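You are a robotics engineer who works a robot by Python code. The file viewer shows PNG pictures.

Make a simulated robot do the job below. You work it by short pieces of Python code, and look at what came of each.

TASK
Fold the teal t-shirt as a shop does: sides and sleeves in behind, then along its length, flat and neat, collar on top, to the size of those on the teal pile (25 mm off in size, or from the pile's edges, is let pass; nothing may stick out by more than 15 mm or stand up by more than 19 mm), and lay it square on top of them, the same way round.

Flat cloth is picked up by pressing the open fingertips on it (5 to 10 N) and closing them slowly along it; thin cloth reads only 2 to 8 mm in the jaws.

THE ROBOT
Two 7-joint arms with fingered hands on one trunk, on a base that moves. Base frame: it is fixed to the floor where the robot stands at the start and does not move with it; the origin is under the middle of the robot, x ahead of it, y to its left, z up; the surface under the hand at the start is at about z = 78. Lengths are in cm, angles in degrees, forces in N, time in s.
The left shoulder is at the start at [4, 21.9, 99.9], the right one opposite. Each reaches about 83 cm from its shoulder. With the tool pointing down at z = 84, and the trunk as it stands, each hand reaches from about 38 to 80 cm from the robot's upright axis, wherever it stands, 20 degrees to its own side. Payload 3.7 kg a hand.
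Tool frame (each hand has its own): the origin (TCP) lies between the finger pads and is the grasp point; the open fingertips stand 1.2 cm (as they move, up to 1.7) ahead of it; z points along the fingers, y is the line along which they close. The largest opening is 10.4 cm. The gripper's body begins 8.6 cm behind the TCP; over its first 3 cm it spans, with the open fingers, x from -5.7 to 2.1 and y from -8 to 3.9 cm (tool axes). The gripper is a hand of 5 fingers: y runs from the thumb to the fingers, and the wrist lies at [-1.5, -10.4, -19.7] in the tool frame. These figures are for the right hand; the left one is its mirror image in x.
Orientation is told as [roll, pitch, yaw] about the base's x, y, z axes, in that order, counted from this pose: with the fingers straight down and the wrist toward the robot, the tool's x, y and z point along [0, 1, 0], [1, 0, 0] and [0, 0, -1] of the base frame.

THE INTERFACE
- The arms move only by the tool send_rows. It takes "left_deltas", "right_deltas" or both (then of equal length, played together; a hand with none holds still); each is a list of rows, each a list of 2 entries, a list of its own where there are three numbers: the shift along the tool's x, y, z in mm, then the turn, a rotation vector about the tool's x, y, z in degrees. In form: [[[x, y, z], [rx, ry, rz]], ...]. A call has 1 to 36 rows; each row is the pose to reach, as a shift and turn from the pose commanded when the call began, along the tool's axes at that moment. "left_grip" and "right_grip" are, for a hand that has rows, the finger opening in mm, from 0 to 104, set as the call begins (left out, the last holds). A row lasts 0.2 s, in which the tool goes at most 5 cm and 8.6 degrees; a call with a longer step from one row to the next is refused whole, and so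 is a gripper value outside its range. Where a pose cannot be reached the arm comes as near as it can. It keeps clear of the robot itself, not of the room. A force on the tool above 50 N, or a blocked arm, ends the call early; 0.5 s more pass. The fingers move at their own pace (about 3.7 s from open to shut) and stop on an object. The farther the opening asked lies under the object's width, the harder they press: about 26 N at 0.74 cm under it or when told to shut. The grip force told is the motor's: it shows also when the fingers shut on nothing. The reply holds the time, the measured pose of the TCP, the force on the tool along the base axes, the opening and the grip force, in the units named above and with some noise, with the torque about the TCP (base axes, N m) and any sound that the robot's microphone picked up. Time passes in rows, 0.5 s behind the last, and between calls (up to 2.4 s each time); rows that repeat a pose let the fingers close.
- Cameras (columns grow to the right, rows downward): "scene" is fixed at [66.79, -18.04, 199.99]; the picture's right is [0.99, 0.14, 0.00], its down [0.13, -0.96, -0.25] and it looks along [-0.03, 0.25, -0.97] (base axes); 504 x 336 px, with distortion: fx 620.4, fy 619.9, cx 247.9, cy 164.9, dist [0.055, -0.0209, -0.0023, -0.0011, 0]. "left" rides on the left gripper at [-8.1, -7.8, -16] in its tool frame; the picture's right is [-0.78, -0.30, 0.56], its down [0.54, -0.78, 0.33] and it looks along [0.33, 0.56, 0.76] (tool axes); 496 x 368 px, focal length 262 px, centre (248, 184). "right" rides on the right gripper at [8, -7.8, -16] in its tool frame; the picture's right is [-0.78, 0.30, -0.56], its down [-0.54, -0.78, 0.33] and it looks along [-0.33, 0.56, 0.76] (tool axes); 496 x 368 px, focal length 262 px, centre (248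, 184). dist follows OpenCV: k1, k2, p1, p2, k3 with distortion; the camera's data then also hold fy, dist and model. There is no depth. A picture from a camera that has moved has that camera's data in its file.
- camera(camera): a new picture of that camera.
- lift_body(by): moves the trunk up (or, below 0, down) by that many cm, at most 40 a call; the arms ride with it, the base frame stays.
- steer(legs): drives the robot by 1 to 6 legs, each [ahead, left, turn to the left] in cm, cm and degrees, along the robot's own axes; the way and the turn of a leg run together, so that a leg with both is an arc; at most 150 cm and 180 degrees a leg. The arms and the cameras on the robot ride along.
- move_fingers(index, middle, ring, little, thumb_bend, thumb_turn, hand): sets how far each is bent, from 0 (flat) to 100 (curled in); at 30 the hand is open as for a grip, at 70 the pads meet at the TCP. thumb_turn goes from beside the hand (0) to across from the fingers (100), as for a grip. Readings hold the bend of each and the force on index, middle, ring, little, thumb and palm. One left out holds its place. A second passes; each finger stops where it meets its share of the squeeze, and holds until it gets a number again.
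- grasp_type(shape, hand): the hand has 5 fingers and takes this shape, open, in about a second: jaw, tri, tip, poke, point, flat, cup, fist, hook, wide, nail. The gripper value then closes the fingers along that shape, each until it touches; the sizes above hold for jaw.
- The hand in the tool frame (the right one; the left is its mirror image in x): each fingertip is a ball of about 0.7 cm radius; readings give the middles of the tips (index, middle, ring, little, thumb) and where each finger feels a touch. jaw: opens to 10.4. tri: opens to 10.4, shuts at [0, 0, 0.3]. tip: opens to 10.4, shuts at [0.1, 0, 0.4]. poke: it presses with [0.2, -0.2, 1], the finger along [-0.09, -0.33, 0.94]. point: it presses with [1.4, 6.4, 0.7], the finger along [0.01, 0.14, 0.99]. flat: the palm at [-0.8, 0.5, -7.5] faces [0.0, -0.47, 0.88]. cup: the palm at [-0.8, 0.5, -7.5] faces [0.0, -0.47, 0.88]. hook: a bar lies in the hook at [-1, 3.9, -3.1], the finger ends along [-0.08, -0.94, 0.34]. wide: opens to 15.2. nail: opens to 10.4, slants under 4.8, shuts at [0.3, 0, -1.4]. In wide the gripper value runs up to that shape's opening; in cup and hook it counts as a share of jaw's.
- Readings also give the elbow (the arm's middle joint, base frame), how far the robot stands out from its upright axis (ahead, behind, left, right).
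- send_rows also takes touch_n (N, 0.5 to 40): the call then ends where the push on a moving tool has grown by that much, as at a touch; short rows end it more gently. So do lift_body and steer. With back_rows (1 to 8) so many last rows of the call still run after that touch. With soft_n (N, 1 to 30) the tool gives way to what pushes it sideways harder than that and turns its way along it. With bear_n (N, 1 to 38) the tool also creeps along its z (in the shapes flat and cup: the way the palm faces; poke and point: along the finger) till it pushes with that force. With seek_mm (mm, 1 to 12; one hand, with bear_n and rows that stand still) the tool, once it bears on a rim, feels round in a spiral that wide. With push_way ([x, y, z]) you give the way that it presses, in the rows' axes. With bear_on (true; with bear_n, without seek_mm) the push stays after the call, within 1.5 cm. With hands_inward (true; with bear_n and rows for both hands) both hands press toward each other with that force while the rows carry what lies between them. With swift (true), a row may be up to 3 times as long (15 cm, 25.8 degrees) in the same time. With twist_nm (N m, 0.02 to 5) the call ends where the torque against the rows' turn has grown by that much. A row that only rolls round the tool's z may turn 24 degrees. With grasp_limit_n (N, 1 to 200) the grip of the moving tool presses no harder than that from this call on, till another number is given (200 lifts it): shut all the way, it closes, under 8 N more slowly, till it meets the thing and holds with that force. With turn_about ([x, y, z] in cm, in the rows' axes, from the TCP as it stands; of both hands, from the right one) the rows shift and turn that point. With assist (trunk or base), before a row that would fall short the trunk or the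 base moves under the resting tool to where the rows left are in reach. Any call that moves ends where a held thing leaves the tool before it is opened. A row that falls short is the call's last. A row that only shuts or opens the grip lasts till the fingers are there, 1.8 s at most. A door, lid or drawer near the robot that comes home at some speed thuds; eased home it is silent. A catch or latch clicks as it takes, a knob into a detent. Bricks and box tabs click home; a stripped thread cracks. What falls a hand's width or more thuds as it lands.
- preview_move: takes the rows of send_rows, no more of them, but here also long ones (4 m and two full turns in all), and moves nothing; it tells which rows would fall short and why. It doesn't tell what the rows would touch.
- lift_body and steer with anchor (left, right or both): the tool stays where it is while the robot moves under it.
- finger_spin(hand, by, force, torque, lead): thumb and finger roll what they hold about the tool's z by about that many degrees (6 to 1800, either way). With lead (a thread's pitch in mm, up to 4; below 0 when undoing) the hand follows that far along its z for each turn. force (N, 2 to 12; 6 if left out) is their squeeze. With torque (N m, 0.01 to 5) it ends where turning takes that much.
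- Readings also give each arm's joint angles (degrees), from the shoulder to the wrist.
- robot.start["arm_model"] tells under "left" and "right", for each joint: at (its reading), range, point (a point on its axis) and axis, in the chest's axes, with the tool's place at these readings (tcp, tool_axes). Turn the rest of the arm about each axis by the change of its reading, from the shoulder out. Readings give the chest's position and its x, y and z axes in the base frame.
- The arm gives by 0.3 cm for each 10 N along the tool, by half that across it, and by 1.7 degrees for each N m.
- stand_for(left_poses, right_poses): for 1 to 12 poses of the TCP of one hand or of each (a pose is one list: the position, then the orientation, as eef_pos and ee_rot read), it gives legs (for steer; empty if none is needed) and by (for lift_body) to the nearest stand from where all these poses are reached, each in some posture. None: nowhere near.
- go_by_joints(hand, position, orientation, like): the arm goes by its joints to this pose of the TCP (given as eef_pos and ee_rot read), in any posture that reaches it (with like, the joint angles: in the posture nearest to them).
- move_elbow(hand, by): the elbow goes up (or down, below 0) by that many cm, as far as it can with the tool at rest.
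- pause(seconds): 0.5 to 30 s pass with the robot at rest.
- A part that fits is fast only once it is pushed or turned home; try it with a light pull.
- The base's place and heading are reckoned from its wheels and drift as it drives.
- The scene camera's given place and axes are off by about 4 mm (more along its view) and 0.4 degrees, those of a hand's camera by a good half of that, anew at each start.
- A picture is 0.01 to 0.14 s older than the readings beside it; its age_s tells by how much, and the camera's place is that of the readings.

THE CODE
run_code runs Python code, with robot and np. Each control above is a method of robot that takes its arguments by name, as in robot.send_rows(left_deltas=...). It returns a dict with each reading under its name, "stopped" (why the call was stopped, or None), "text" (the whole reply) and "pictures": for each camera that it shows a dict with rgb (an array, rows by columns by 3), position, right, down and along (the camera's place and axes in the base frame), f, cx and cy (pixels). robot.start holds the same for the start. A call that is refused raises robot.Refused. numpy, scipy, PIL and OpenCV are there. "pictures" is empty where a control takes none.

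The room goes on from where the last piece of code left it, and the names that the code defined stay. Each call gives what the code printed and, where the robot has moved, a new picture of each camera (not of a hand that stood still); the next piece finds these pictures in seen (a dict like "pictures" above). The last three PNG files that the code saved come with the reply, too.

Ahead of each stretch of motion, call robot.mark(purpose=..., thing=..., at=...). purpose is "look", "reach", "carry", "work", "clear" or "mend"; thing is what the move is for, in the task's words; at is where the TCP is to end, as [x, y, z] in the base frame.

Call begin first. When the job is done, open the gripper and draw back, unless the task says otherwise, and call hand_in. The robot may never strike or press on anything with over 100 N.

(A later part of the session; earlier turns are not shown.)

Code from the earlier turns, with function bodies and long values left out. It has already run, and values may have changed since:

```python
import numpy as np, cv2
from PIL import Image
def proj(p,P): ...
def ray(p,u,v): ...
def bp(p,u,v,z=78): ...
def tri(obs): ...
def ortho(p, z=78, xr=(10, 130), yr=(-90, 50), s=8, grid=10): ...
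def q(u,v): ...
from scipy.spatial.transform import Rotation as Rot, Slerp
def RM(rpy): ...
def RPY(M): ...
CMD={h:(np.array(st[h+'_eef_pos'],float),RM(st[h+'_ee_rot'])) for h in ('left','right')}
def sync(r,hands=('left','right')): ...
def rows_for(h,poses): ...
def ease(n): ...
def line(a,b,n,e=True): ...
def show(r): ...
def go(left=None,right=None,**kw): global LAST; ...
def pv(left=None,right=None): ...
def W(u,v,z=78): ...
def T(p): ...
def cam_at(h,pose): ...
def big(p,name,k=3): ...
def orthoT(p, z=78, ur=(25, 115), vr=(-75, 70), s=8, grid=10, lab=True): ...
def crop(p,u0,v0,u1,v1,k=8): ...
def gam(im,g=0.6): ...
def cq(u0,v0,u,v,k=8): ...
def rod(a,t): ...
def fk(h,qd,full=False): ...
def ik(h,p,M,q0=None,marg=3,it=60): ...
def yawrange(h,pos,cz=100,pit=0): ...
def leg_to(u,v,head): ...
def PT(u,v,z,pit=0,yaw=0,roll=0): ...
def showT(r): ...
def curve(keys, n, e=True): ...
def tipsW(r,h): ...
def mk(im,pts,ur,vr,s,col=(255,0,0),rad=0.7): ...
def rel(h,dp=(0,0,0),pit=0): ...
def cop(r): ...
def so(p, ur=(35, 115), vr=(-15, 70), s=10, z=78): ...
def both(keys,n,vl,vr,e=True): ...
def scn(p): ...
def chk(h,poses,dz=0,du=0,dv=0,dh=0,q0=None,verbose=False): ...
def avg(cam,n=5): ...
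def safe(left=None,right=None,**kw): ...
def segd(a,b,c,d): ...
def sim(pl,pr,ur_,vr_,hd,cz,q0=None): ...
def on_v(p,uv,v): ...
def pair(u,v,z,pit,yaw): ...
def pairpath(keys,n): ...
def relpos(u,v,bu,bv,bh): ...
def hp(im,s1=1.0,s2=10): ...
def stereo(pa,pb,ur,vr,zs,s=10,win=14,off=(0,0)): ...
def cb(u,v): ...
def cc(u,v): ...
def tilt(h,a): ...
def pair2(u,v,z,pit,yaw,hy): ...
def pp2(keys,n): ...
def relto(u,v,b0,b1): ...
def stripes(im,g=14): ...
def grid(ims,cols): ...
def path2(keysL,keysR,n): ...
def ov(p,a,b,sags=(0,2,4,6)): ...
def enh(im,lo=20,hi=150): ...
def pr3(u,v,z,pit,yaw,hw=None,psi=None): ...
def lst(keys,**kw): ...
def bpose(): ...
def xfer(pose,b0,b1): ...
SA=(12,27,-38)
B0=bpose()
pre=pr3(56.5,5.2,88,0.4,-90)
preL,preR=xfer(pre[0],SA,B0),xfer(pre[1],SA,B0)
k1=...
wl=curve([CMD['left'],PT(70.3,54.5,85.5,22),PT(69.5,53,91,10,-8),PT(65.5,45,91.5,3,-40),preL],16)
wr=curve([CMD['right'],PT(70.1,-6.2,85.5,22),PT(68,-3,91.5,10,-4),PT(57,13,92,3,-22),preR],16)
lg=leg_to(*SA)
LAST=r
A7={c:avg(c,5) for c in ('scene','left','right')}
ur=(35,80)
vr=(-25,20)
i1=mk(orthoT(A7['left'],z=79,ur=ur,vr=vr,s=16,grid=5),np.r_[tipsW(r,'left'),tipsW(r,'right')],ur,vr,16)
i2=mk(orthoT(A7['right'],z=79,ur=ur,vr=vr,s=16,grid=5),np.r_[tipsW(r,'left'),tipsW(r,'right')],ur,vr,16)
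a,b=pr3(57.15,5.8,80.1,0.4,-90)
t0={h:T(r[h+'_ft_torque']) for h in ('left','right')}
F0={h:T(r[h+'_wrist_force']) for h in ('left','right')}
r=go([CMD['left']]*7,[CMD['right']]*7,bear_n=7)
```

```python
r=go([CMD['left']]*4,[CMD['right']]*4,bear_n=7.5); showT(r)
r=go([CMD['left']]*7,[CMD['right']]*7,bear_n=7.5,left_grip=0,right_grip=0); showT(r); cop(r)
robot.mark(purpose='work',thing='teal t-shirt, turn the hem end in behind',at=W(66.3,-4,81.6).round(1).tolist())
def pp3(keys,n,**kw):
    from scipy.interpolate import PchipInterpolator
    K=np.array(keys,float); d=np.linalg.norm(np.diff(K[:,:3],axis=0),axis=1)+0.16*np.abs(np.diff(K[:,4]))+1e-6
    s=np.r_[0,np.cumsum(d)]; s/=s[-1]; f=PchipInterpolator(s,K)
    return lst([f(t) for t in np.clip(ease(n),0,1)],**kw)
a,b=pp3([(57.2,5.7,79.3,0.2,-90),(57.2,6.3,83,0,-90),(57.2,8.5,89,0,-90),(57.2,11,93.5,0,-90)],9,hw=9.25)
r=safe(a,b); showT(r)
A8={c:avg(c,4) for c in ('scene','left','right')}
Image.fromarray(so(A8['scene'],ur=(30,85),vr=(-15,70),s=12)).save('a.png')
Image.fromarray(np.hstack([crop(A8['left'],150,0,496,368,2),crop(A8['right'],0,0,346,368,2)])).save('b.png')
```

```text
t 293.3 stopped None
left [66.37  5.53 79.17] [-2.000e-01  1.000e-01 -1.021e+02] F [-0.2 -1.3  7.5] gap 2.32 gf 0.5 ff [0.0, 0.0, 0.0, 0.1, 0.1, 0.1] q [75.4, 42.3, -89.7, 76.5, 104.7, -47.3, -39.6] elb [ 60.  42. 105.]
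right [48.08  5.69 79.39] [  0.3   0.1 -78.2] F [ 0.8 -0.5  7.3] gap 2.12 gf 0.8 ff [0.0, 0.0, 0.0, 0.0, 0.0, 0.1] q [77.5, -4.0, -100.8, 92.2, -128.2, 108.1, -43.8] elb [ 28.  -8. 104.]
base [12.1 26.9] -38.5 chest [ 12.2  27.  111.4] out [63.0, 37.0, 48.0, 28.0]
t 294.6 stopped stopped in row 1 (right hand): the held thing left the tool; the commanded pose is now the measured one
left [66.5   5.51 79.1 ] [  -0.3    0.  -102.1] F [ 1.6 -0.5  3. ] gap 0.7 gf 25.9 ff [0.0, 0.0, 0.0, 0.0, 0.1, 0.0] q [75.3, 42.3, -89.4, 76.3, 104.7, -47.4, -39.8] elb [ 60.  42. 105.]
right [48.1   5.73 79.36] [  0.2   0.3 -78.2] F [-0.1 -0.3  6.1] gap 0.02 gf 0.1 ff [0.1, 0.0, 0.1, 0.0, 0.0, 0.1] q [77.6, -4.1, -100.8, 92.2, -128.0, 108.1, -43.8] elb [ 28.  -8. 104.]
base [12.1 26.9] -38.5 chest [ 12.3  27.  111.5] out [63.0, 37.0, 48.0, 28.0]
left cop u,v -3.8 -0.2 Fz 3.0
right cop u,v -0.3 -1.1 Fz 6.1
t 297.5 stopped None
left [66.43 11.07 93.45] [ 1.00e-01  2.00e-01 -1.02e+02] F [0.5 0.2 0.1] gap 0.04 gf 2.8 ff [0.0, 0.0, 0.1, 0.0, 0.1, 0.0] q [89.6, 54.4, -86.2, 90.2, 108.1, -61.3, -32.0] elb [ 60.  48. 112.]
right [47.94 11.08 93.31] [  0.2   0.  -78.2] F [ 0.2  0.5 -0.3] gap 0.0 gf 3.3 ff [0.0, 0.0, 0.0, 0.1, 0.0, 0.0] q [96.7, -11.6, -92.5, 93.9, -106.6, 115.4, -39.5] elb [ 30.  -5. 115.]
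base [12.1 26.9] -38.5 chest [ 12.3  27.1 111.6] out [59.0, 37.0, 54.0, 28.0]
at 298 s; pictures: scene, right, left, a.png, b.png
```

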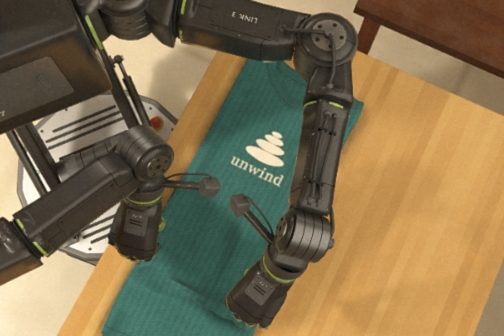

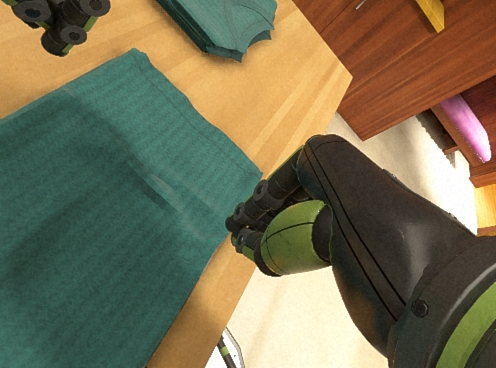

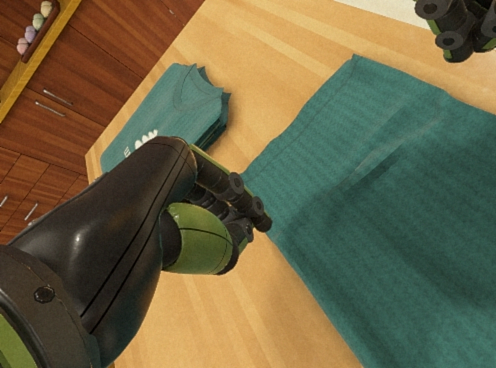

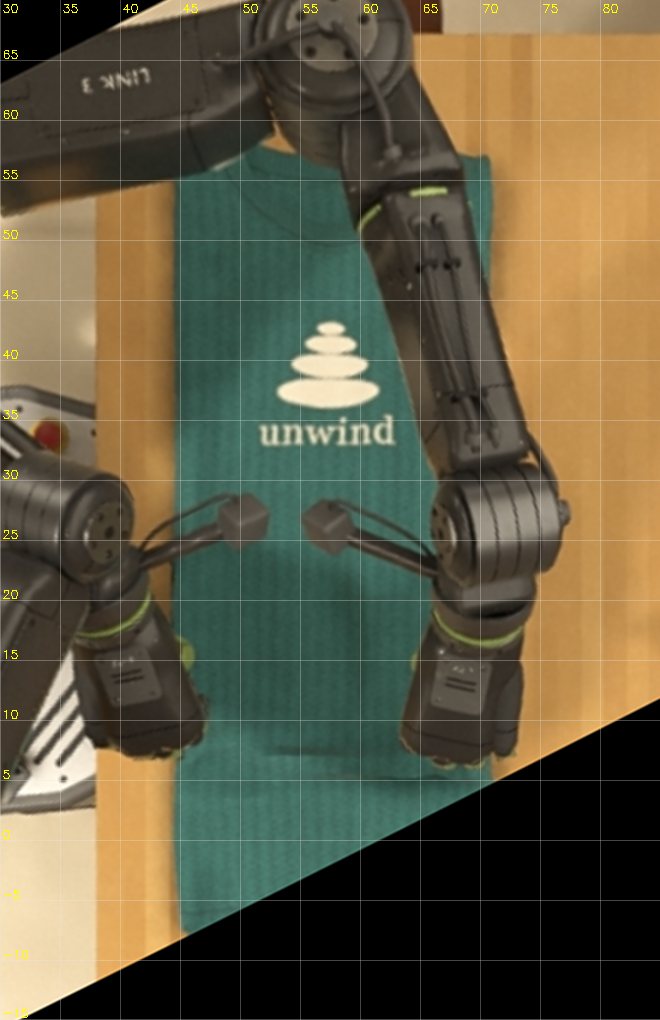

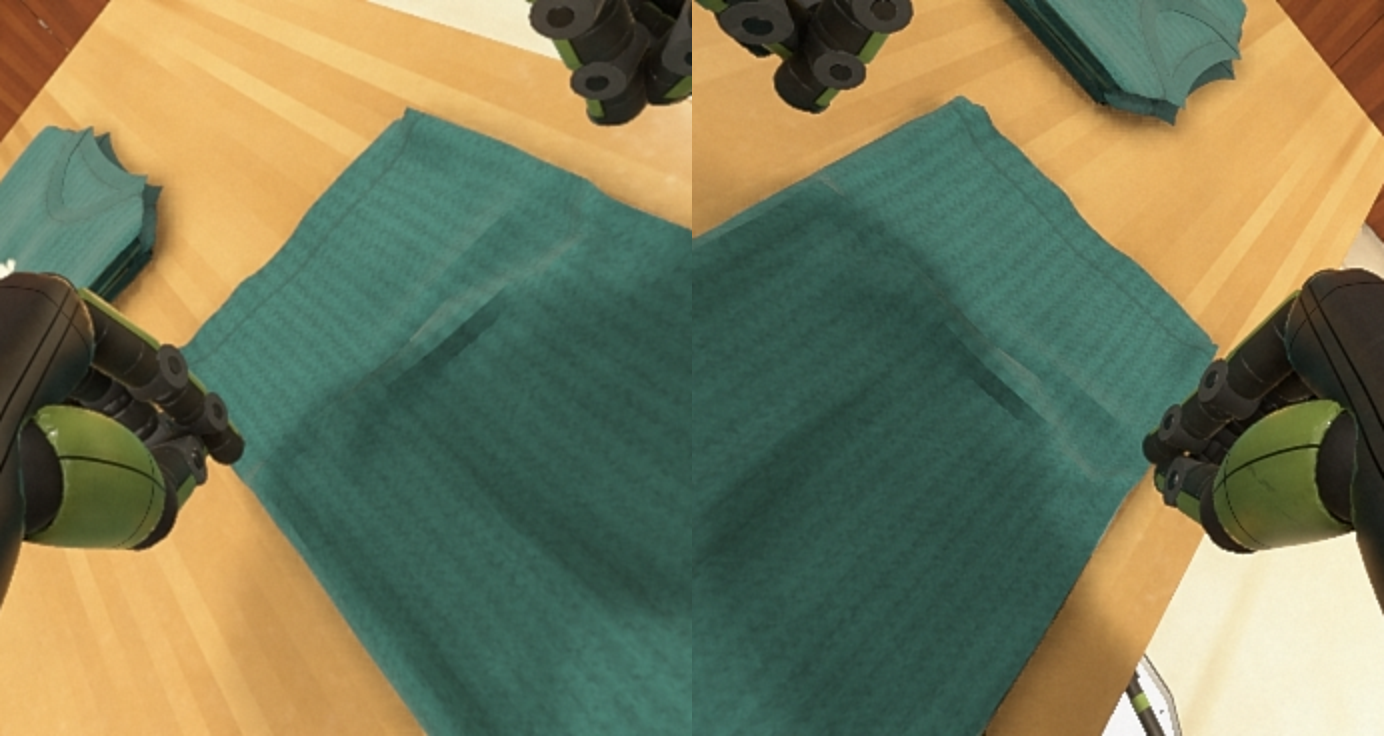

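```python
print(LAST['text'])
ur=(35,80);vr=(-20,25)
i1=orthoT(A8['left'],z=79,ur=ur,vr=vr,s=16,grid=5); i2=orthoT(A8['right'],z=79,ur=ur,vr=vr,s=16,grid=5)
Image.fromarray(enh(np.hstack([i1,i2]),10,190)).save('b.png')
```

```text
time: 297.5
left_eef_pos: [66.41, -11.16, 93.45]
left_ee_rot: [0.1, 0.2, -121.0]
left_wrist_force: [0.5, 0.0, 0.1]
left_ft_torque: [0.01, 0.07, -0.04]
left_finger_gap: 0.04
left_grasp_force: 2.8
left_shape: jaw
left_bend: [71.0, 72.0, 71.0, 71.0, 77.0, 100.0]
left_finger forces: [0.0, 0.0, 0.1, 0.0, 0.1, 0.0]
left_fingertips: [[-0.89, 0.26, 0.31], [1.14, 0.25, 0.15], [2.82, 0.39, -0.05], [4.27, 0.5, -1.14], [-0.02, 0.97, -0.52]]
left_joint angles: [89.6, 54.4, -86.2, 90.2, 108.1, -61.3, -32.0]
left_elbow: [72.3, 26.3, 111.61]
right_eef_pos: [48.94, -5.13, 93.31]
right_ee_rot: [0.2, 0.0, -97.2]
right_wrist_force: [0.3, 0.4, -0.3]
right_ft_torque: [-0.07, 0.04, -0.02]
right_finger_gap: 0.0
right_grasp_force: 3.3
right_shape: jaw
right_bend: [70.0, 71.0, 71.0, 71.0, 71.0, 100.0]
right_finger forces: [0.0, 0.0, 0.0, 0.1, 0.0, 0.0]
right_fingertips: [[0.68, 0.15, 0.41], [-1.2, 0.26, 0.4], [-2.83, 0.36, -0.01], [-4.35, 0.63, -1.13], [-0.22, -0.46, 0.26]]
right_joint angles: [96.7, -11.6, -92.5, 93.9, -106.6, 115.4, -39.5]
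right_elbow: [27.18, -14.69, 115.11]
left joints allow a turn about the tool's z of: [130.0, -200.0]
right joints allow a turn about the tool's z of: [270.0, -120.0]
trunk travel left (down, up): [-35.2, 11.9]
robot x, y, heading: [20.26, 21.52, -57.5]
stands out: [59.0, 37.0, 54.0, 28.0]
chest position: [20.45, 21.58, 111.58]
chest axes: [[0.5369, -0.8436, -0.002], [0.8436, 0.5369, -0.0023], [0.003, -0.0004, 1.0]]
at 298 s; pictures: b.png
```

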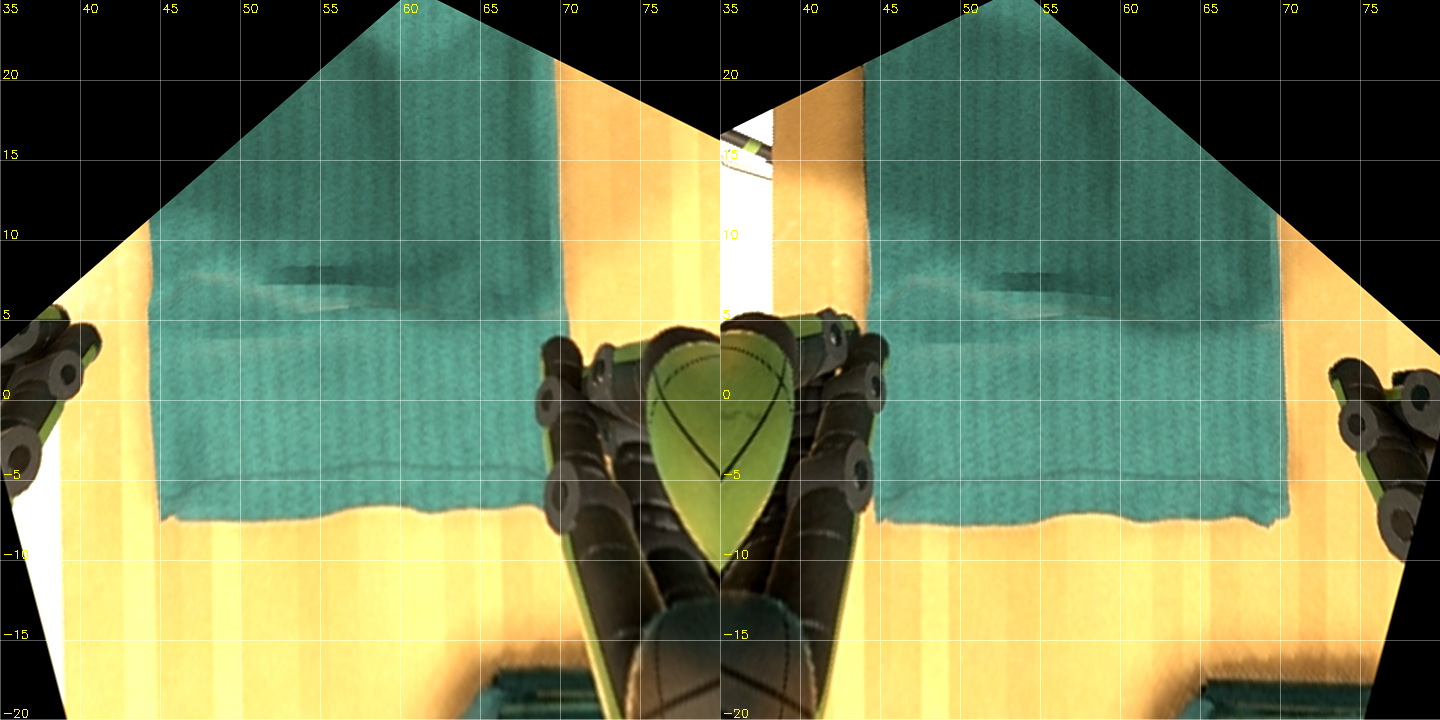

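```python
robot.mark(purpose='mend',thing='teal t-shirt, grip anew near the hem',at=W(66.3,5.8,79.3).round(1).tolist())
a,b=pr3(57.15,5.9,80.2,0.4,-90)
a=(a[0]+W(0,-0.2,0),a[1]); b=(b[0]+W(0,0.1,0),b[1])
r=safe(curve([CMD['left'],pr3(57.15,6.5,85,0.4,-90)[0],a],10),curve([CMD['right'],pr3(57.15,6.5,85,0.4,-90)[1],b],10),left_grip=30,right_grip=30)
print(r['left_bend'],r['right_bend'],r['left_fingertips'],r['right_fingertips'])
ok=abs(r['left_fingertips'][4][1]+2.3)<0.5 and abs(r['right_fingertips'][4][1]+2.3)<0.5
if ok:
    r=go([CMD['left']]*9,[CMD['right']]*9,bear_n=7); showT(r); cop(r)
    r=go([CMD['left']]*7,[CMD['right']]*7,bear_n=7,left_grip=0,right_grip=0); showT(r); cop(r)
    print(r['left_bend'],r['right_bend'],r['left_fingertips'],r['right_fingertips'])
```

```text
[58.0, 58.0, 58.0, 58.0, 58.0, 100.0] [58.0, 58.0, 59.0, 58.0, 59.0, 100.0] [[-0.64, 2.19, 0.32], [1.08, 2.35, 0.48], [2.8, 2.25, 0.01], [4.31, 2.43, -1.25], [0.03, -2.3, 0.35]] [[0.6, 2.22, 0.48], [-1.09, 2.19, 0.4], [-2.8, 2.19, -0.02], [-4.22, 2.43, -1.25], [-0.07, -2.28, 0.31]]
t 302.4 stopped None
left [66.37  5.72 79.27] [   0.3    0.3 -102. ] F [0.6 1.1 8.4] gap 2.72 gf 0.0 ff [0.1, 0.1, 0.0, 0.1, 0.1, 0.1] q [75.6, 42.7, -89.9, 77.3, 103.8, -47.0, -38.7] elb [ 60.  42. 105.]
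right [47.9   6.08 79.44] [  0.    0.3 -78.2] F [0.5 0.1 6.3] gap 2.98 gf 0.0 ff [0.0, 0.0, 0.0, 0.0, 0.0, 0.0] q [76.6, -4.3, -99.9, 92.2, -128.8, 109.1, -44.2] elb [ 28.  -8. 104.]
base [12.1 26.9] -38.5 chest [ 12.2  27.1 111.5] out [63.0, 37.0, 49.0, 28.0]
left cop u,v -0.7 1.6 Fz 8.4
right cop u,v -0.5 -1.4 Fz 6.3
t 306.0 stopped None
left [66.3   5.67 79.32] [ 2.000e-01  1.000e-01 -1.021e+02] F [-1.3 -0.   7.5] gap 0.0 gf 26.1 ff [0.1, 0.0, 0.1, 0.0, 0.0, 0.0] q [75.5, 42.7, -89.8, 77.4, 104.0, -47.0, -38.9] elb [ 60.  42. 105.]
right [47.95  6.15 79.53] [  0.    0.4 -78.1] F [1.4 1.7 6.7] gap 0.0 gf 25.8 ff [0.0, 0.1, 0.1, 0.0, 0.1, 0.1] q [76.7, -4.3, -99.8, 92.2, -128.7, 109.0, -44.3] elb [ 28.  -8. 104.]
base [12.1 26.9] -38.5 chest [ 12.2  27.1 111.5] out [62.0, 37.0, 49.0, 28.0]
left cop u,v -1.6 0.2 Fz 7.5
right cop u,v -0.6 -0.1 Fz 6.7
[70.0, 71.0, 71.0, 72.0, 67.0, 100.0] [68.0, 70.0, 72.0, 72.0, 70.0, 100.0] [[-0.6, 0.21, 0.37], [1.4, 0.28, 0.38], [2.8, -0.09, 0.07], [4.28, 0.2, -1.15], [-0.02, -1.24, 0.27]] [[0.61, 0.53, 0.44], [-0.94, 0.4, 0.38], [-2.82, -0.04, 0.04], [-4.3, 0.11, -1.23], [0.03, -1.03, 0.33]]
at 306 s; pictures: scene, right, left
```

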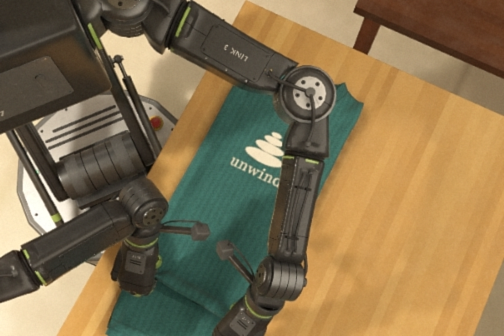

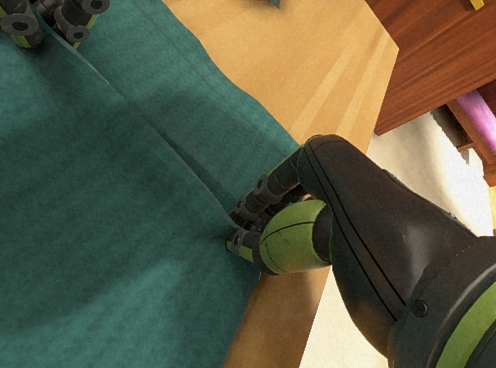

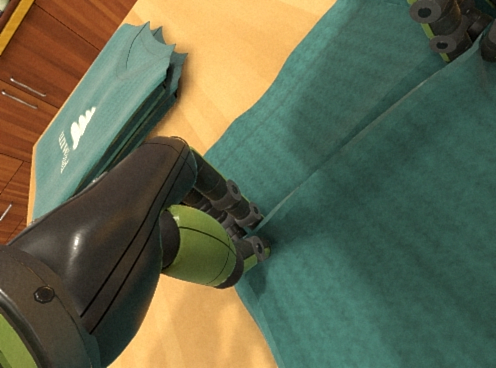

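```python
robot.mark(purpose='work',thing='teal t-shirt, turn the hem end in behind',at=W(66.3,-4,81.6).round(1).tolist())
a,b=pp3([(57.15,5.9,79.4,0.2,-90),(57.15,6.4,83,0,-90),(57.15,8.3,88.5,0,-90),(57.15,10.5,92.8,0,-90)],9,hw=9.25)
r=safe(a,b); showT(r)
A8={c:avg(c,4) for c in ('scene','left','right')}
Image.fromarray(so(A8['scene'],ur=(30,85),vr=(-15,70),s=12)).save('a.png')
Image.fromarray(np.hstack([crop(A8['left'],150,0,496,368,2),crop(A8['right'],0,0,346,368,2)])).save('b.png')
```

```text
t 308.5 stopped None
left [66.43 10.45 92.41] [  -0.3    0.4 -102.1] F [-0.1  0.3 -0.6] gap 0.0 gf 26.4 ff [0.0, 0.0, 0.1, 0.0, 0.0, 0.0] q [88.8, 53.3, -86.5, 89.1, 108.0, -60.6, -32.4] elb [ 60.  48. 111.]
right [47.87 10.39 92.45] [  0.1   0.  -78.1] F [ 1.1  0.4 -0.1] gap 0.0 gf 25.7 ff [0.0, 0.0, 0.0, 0.1, 0.0, 0.1] q [95.3, -10.5, -92.7, 94.7, -108.1, 115.4, -39.9] elb [ 30.  -6. 114.]
base [12.1 26.9] -38.5 chest [ 12.3  27.  111.4] out [60.0, 37.0, 53.0, 28.0]
at 309 s; pictures: scene, right, left, a.png, b.png
```

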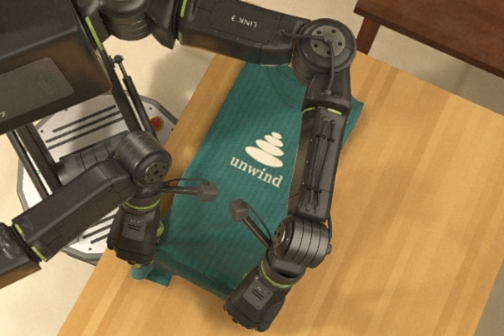

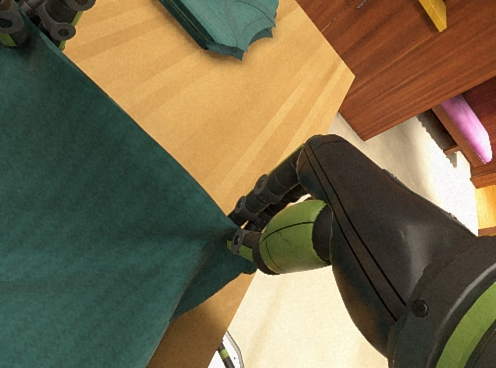

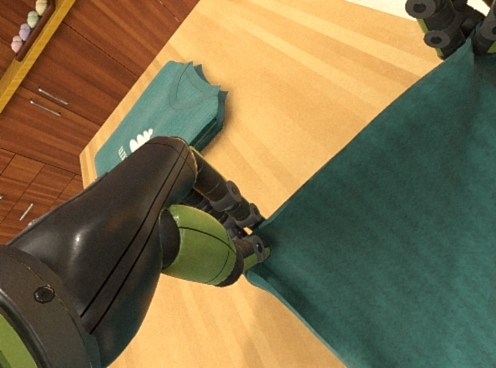

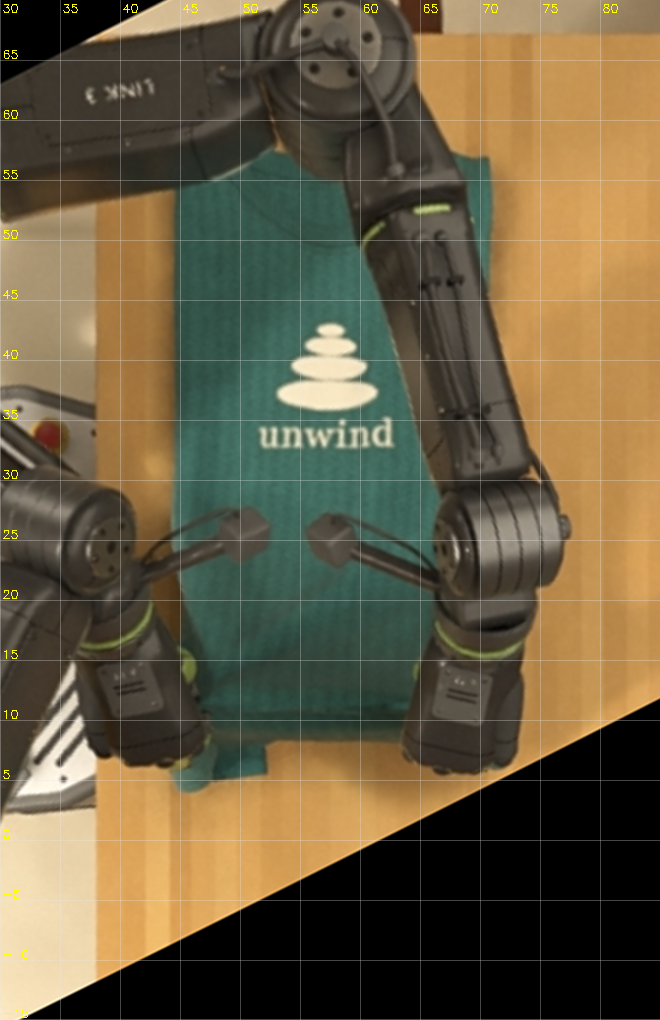

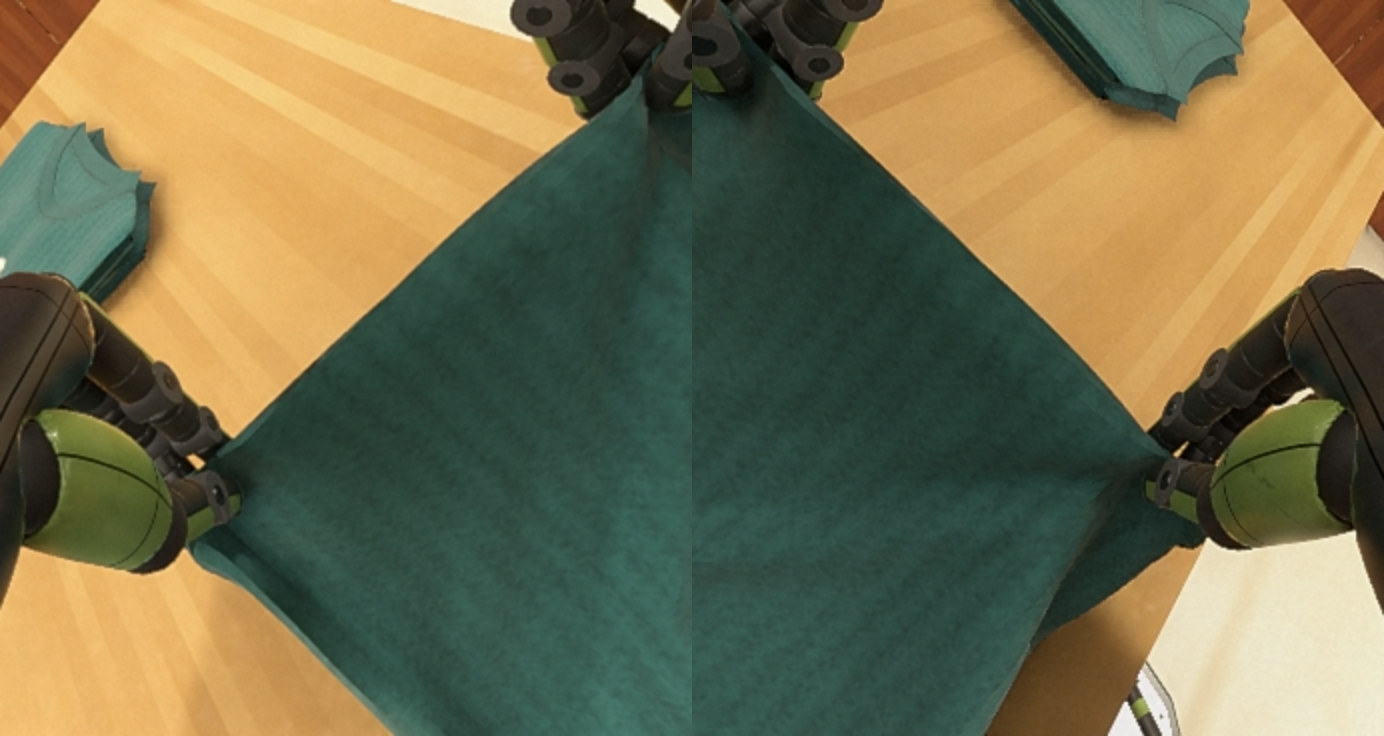

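```python
ps=avg('scene',16); pr_=avg('right',10); pl_=avg('left',10)
Image.fromarray(enh(crop(ps,110,200,290,336,8),10,170)).save('a.png')
Image.fromarray(np.hstack([enh(crop(pl_,200,190,400,368,4),5,130),enh(crop(pr_,96,190,296,368,4),5,130)])).save('b.png')
Image.fromarray(np.hstack([enh(crop(pl_,380,0,496,140,6),5,130),enh(crop(pr_,0,0,116,140,6),5,130)])).save('c.png')
```

```text
at 309 s; pictures: a.png, b.png, c.png
```

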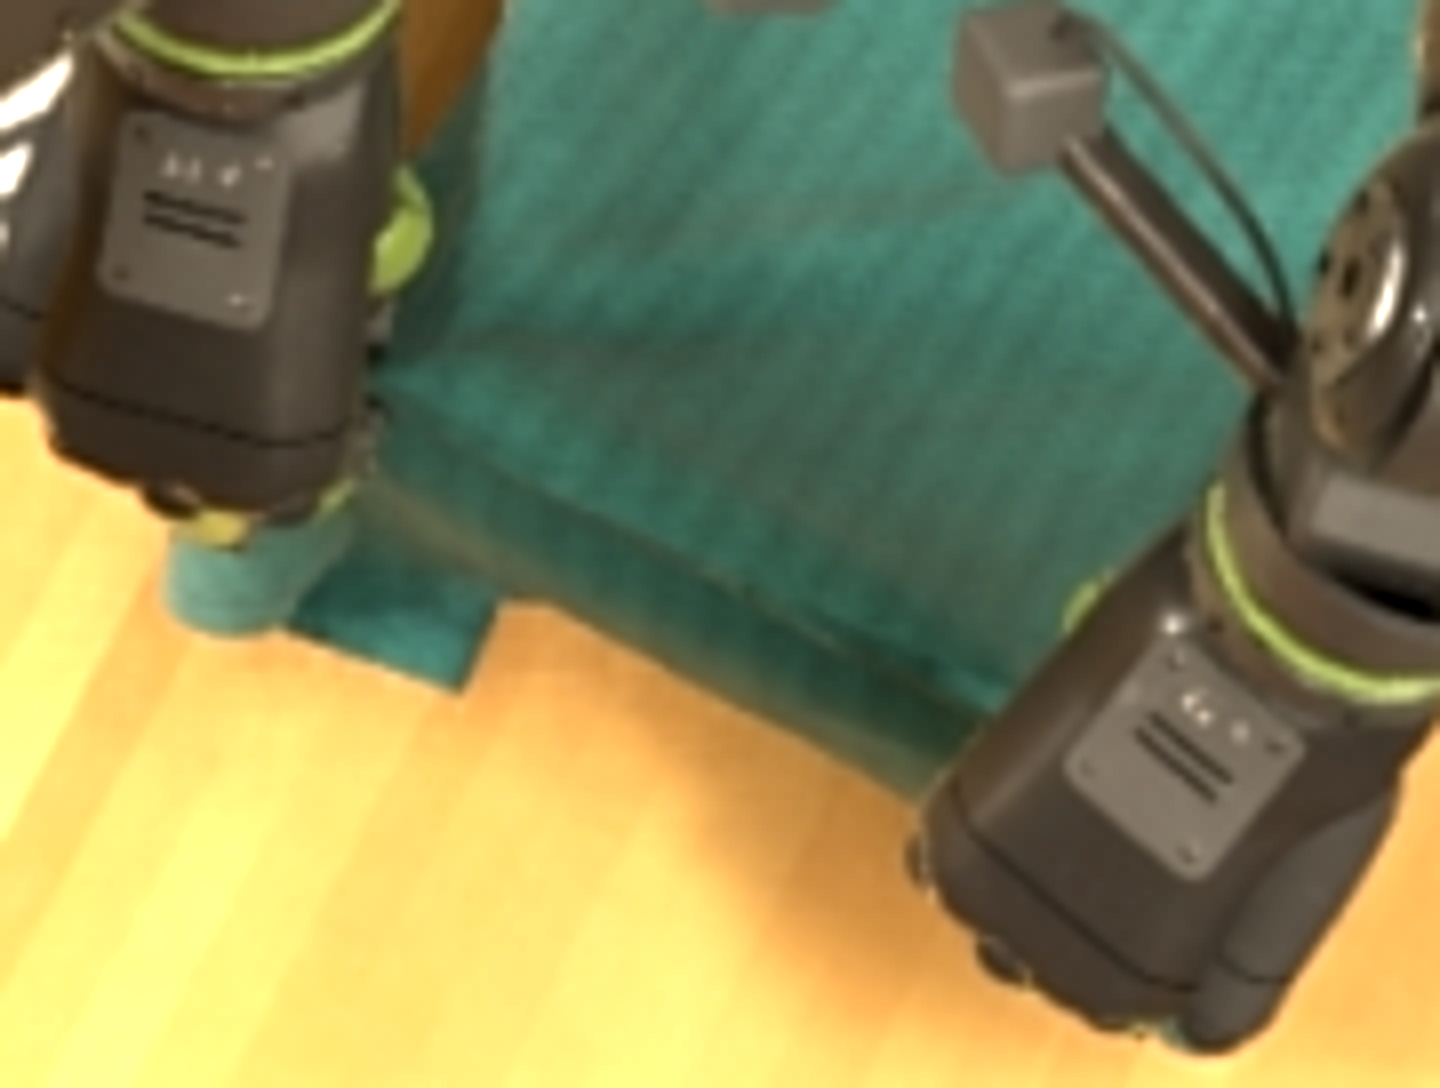

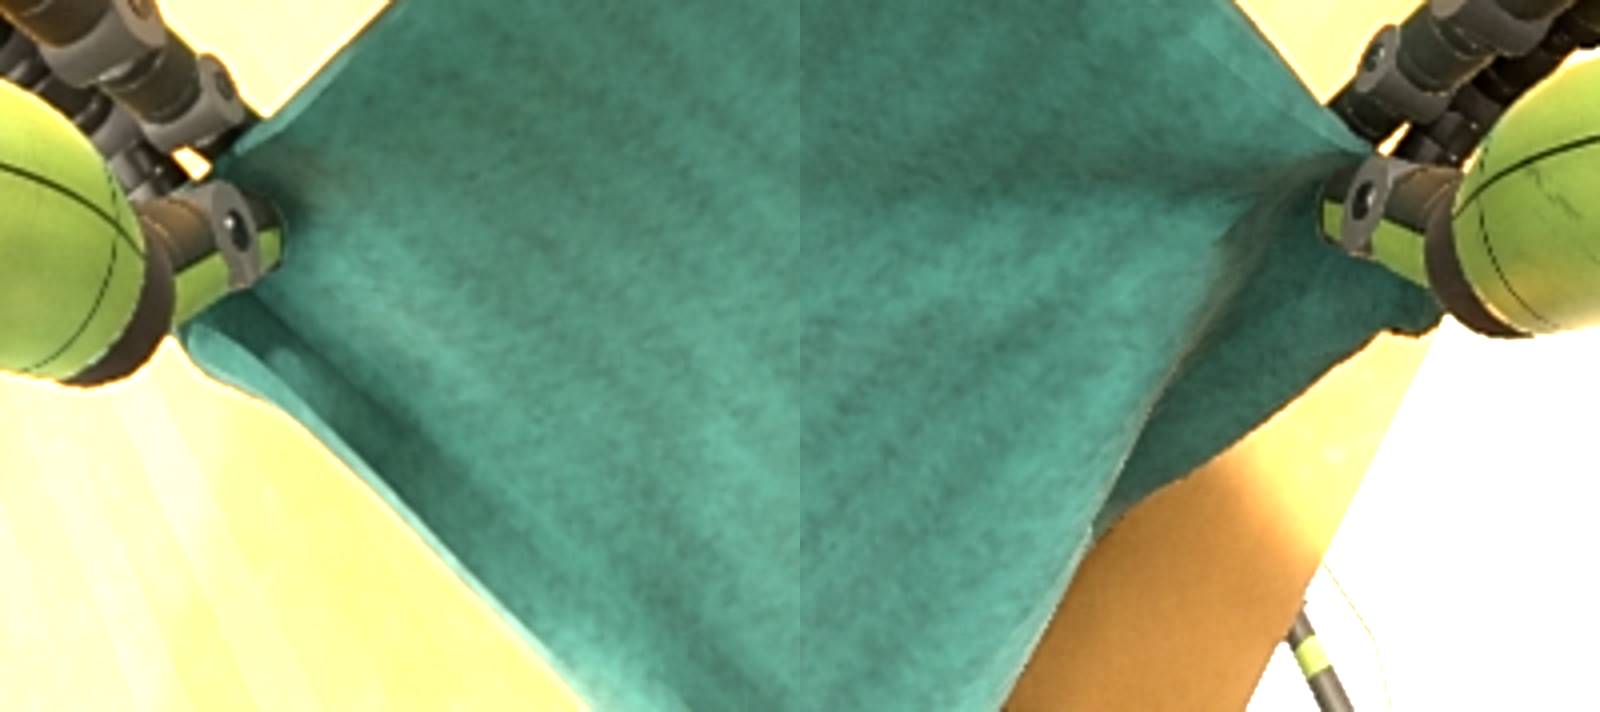

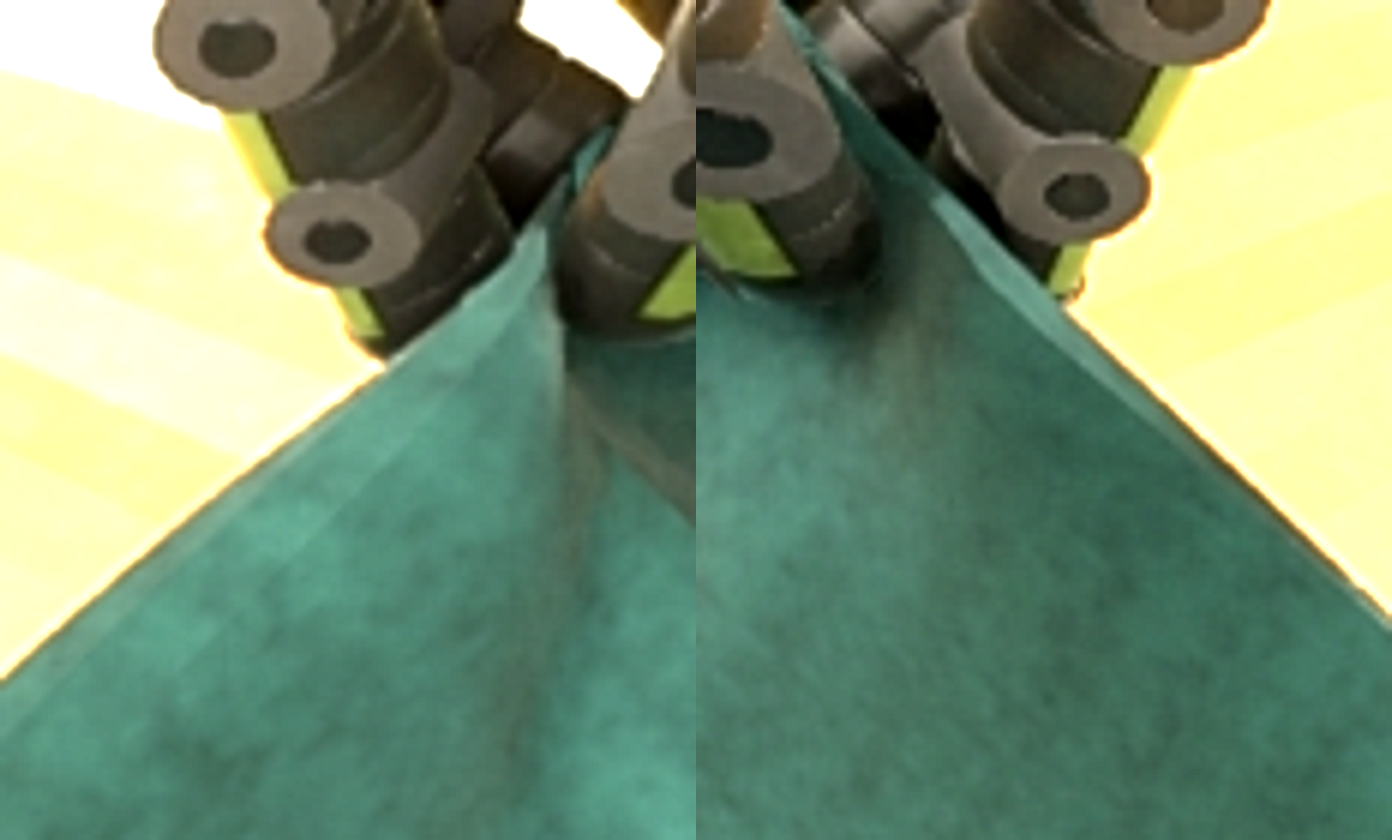

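```python
robot.mark(purpose='mend',thing='teal t-shirt, lay the hem end flat again',at=W(66.4,5,80.3).round(1).tolist())
a,b=pp3([(57.15,10.5,92.8,0,-90),(57.15,11.6,90.8,-4,-90),(57.15,12.5,86.3,-10,-90)],7,hw=9.25)
r=safe(a,b); showT(r)
A9={c:avg(c,6) for c in ('scene','left','right')}
Image.fromarray(enh(crop(A9['scene'],90,180,290,336,7),10,170)).save('a.png')
Image.fromarray(np.hstack([crop(A9['left'],150,0,496,368,2),crop(A9['right'],0,0,346,368,2)])).save('b.png')
```

```text
t 310.6 stopped None
left [66.46 12.62 85.93] [  -0.2   -9.3 -101.8] F [-0.2  0.5  0.2] gap 0.0 gf 25.8 ff [0.0, 0.0, 0.1, 0.0, 0.1, 0.0] q [74.9, 60.5, -82.9, 91.9, 113.9, -47.2, -46.0] elb [ 59.  52. 107.]
right [47.9  12.44 85.97] [  0.1 -10.  -78.1] F [1.  0.2 0.4] gap 0.0 gf 26.2 ff [0.1, 0.0, 0.1, 0.0, 0.0, 0.0] q [90.6, -20.3, -104.7, 89.5, -113.9, 115.4, -33.0] elb [ 32.  -1. 111.]
base [12.1 26.9] -38.5 chest [ 12.3  27.1 111.4] out [58.0, 37.0, 56.0, 29.0]
at 311 s; pictures: scene, right, left, a.png, b.png
```

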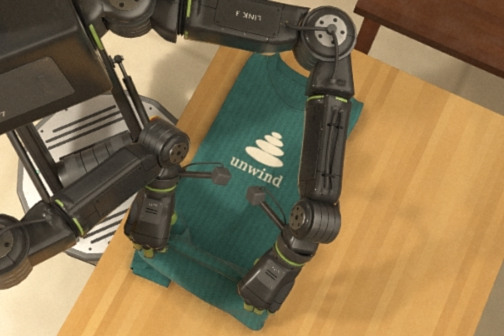

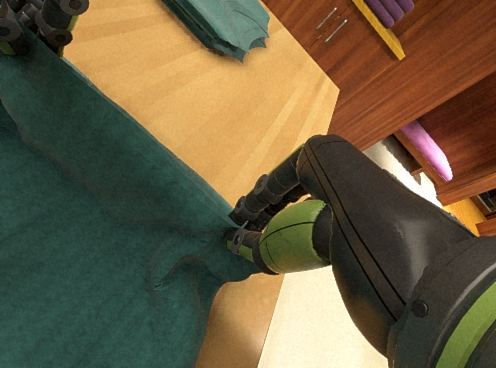

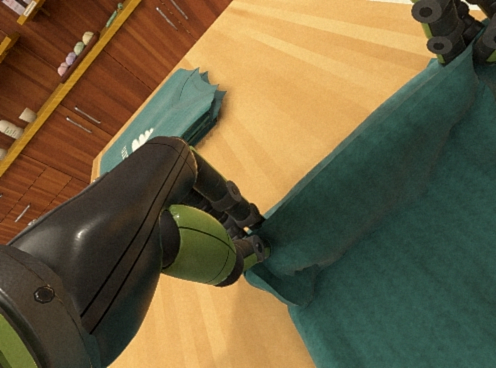

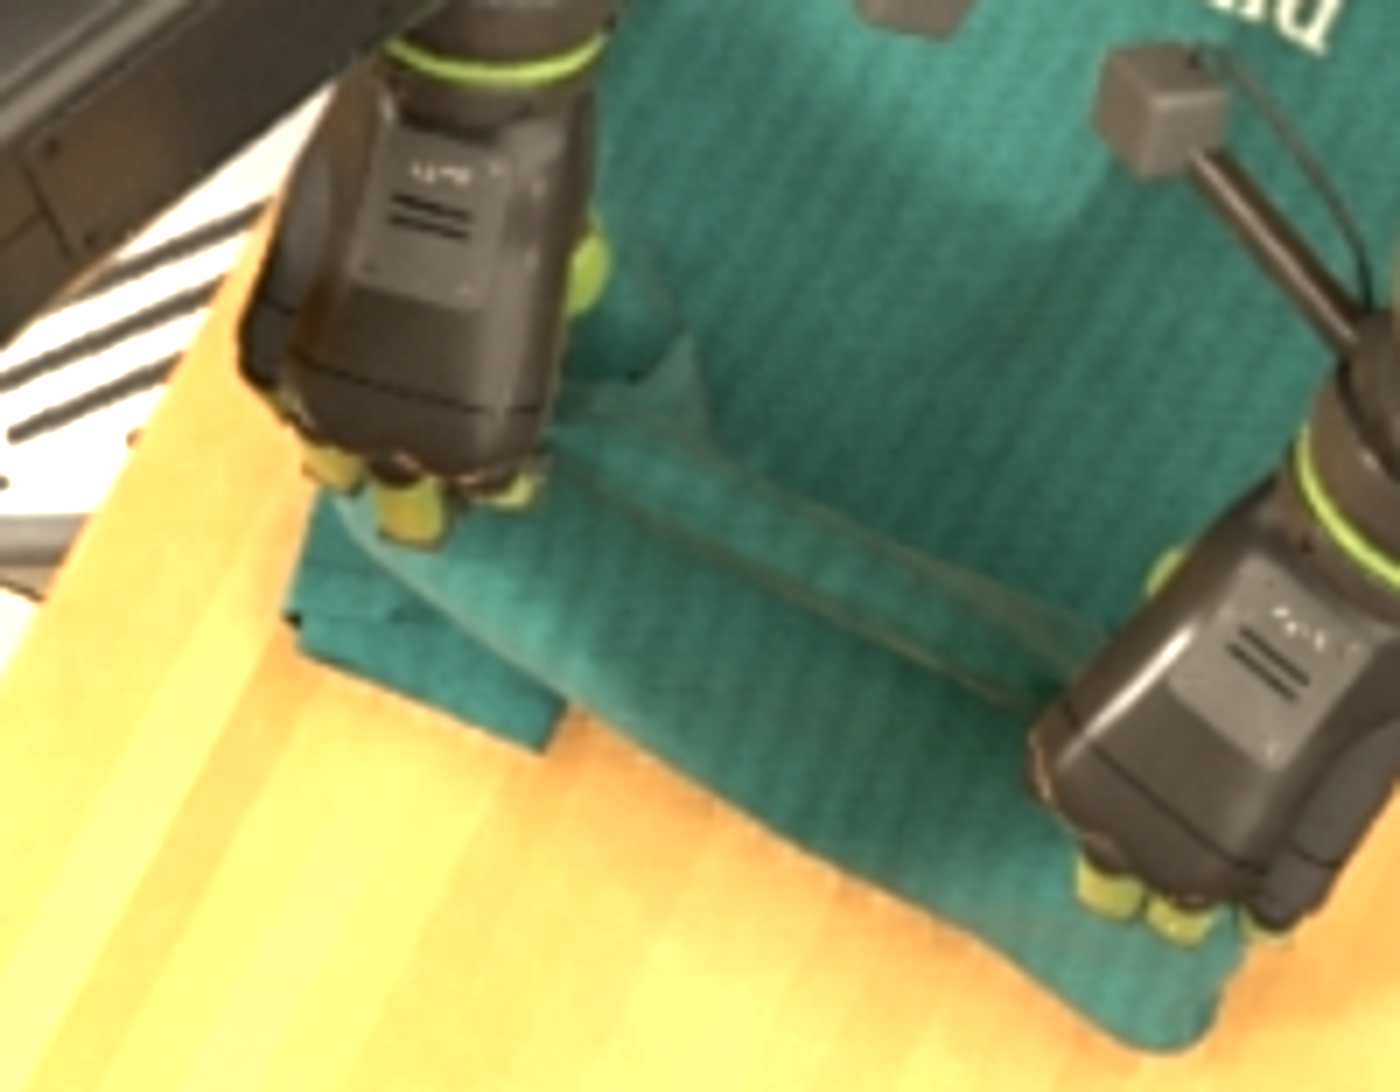

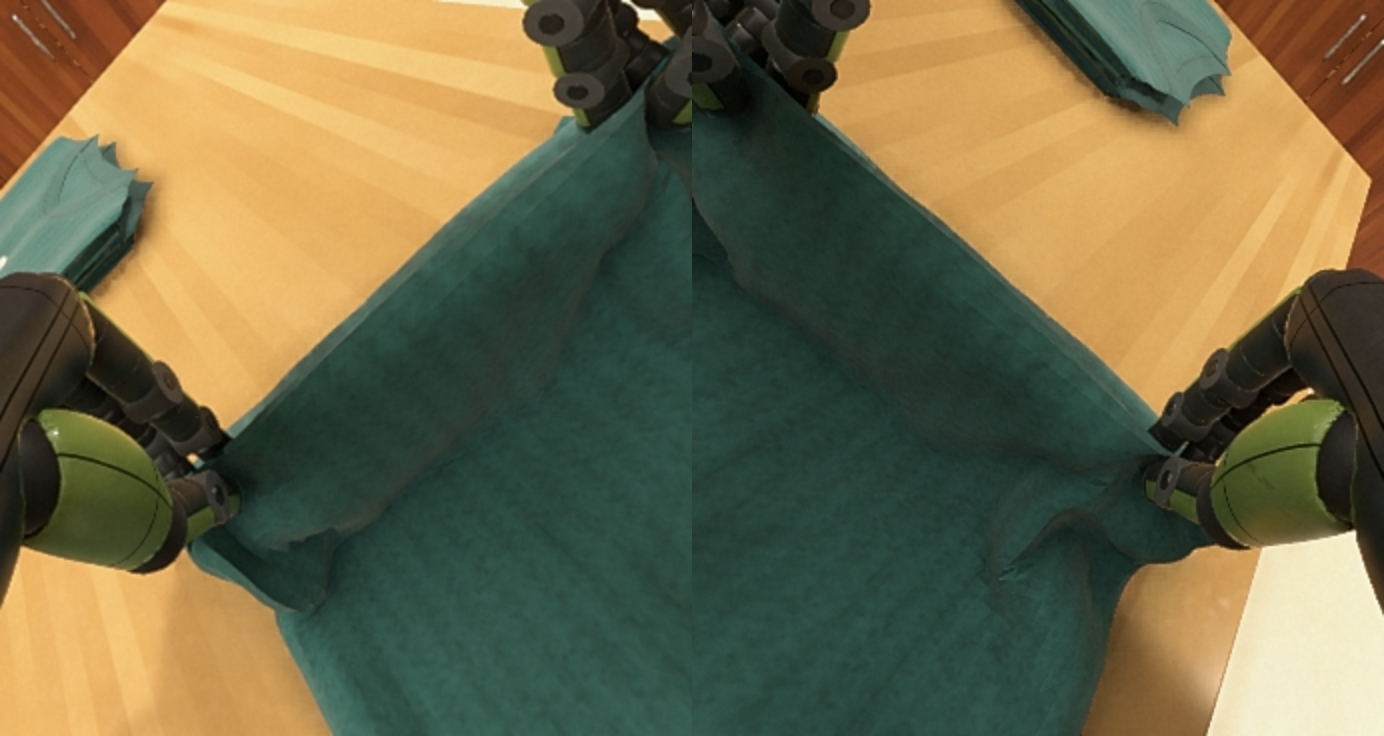

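```python
a,b=pp3([(57.15,12.5,86.3,-10,-90),(57.15,15.3,88.6,-9,-90),(57.15,18.0,89.8,-8,-90)],6,hw=9.25)
r=safe(a,b); showT(r)
A9={c:avg(c,6) for c in ('scene','left','right')}
Image.fromarray(enh(crop(A9['scene'],90,160,290,326,7),10,170)).save('a.png')
```

```text
right hand would fall short: row 4, 5, 6 (row 4: joint 2, 6 at its end (1 is at the shoulder); short by 1.5 cm and 0.0 degrees; no clear posture reaches the last pose from here; it does with the base 7.1 cm ahead and 7.1 to the left; it does with the tool turned by [15.0, -2.0, 0.0] degrees about the base axes; with assist the robot looks for a place from which the rows are in reach)
left fingertips at the last pose, as now bent (base frame): [[68.0, -4.5, 89.1], [69.6, -5.4, 89.0], [71.1, -6.0, 89.4], [72.2, -6.7, 90.7], [69.3, -3.6, 89.0]]
right fingertips at the last pose, as now bent (base frame): [[51.6, 0.6, 89.0], [50.0, 0.9, 89.0], [48.3, 1.7, 89.4], [46.8, 1.9, 90.6], [51.1, 2.2, 88.9]]
Traceback (most recent call last):
  File "code104", line 2, in <module>
    r=safe(a,b); showT(r)
  File "code25", line 7, in safe
    if 'fall short' in t: print(t); raise SystemExit('not run')
                                    ^^^^^^^^^^^^^^^^^^^^^^^^^^^
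SystemExit: not run
at 311 s; pictures: scene
```

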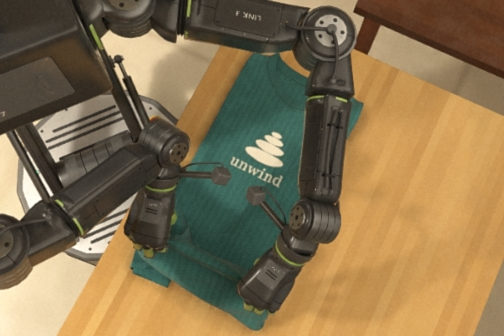

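```python
for pt in (0,3,6):
    a,b=pp3([(57.15,12.5,86.3,-10,-90),(57.15,15.3,88.6,(pt-10)/2+1,-90),(57.15,18.0,89.8,pt,-90)],6,hw=9.25)
    a2,b2=lst([(57.15,18,85,pt,-90),(57.15,18,81,pt,-90),(57.15,10,80.5,0,-90),(57.15,3,80.5,0,-90)],hw=9.25)
    x=pv(a+a2,b+b2)
    if 'fall short' not in x['text']: break
print(pt)
r=safe(a,b); showT(r)
A9={c:avg(c,6) for c in ('scene','left','right')}
Image.fromarray(enh(crop(A9['scene'],90,160,290,326,7),10,170)).save('a.png')
```

```text
every row is in reach
left fingertips at the last pose, as now bent (base frame): [[63.2, -18.6, 79.6], [64.9, -19.5, 79.5], [66.3, -20.1, 79.9], [67.3, -21.0, 81.2], [64.5, -17.6, 79.8]]
right fingertips at the last pose, as now bent (base frame): [[46.7, -13.5, 79.7], [45.1, -13.2, 79.7], [43.4, -12.5, 80.2], [41.9, -12.4, 81.4], [46.3, -11.9, 79.8]]
0
t 312.7 stopped None
left [66.43 18.02 89.57] [ 1.000e-01  4.000e-01 -1.017e+02] F [-0.2  0.2 -0.2] gap 0.0 gf 26.3 ff [0.0, 0.0, 0.0, 0.0, 0.1, 0.0] q [86.5, 65.9, -88.1, 97.6, 109.6, -58.4, -37.9] elb [ 58.  54. 110.]
right [47.86 17.94 89.52] [  0.1  -0.2 -77.7] F [ 1.   0.5 -0.2] gap 0.0 gf 25.9 ff [0.0, 0.0, 0.0, 0.1, 0.0, 0.0] q [92.4, -23.0, -94.7, 87.0, -107.9, 115.9, -34.8] elb [ 32.   1. 112.]
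base [12.1 26.9] -38.5 chest [ 12.3  27.1 111. ] out [55.0, 38.0, 57.0, 29.0]
at 313 s; pictures: scene, right, left, a.png
```

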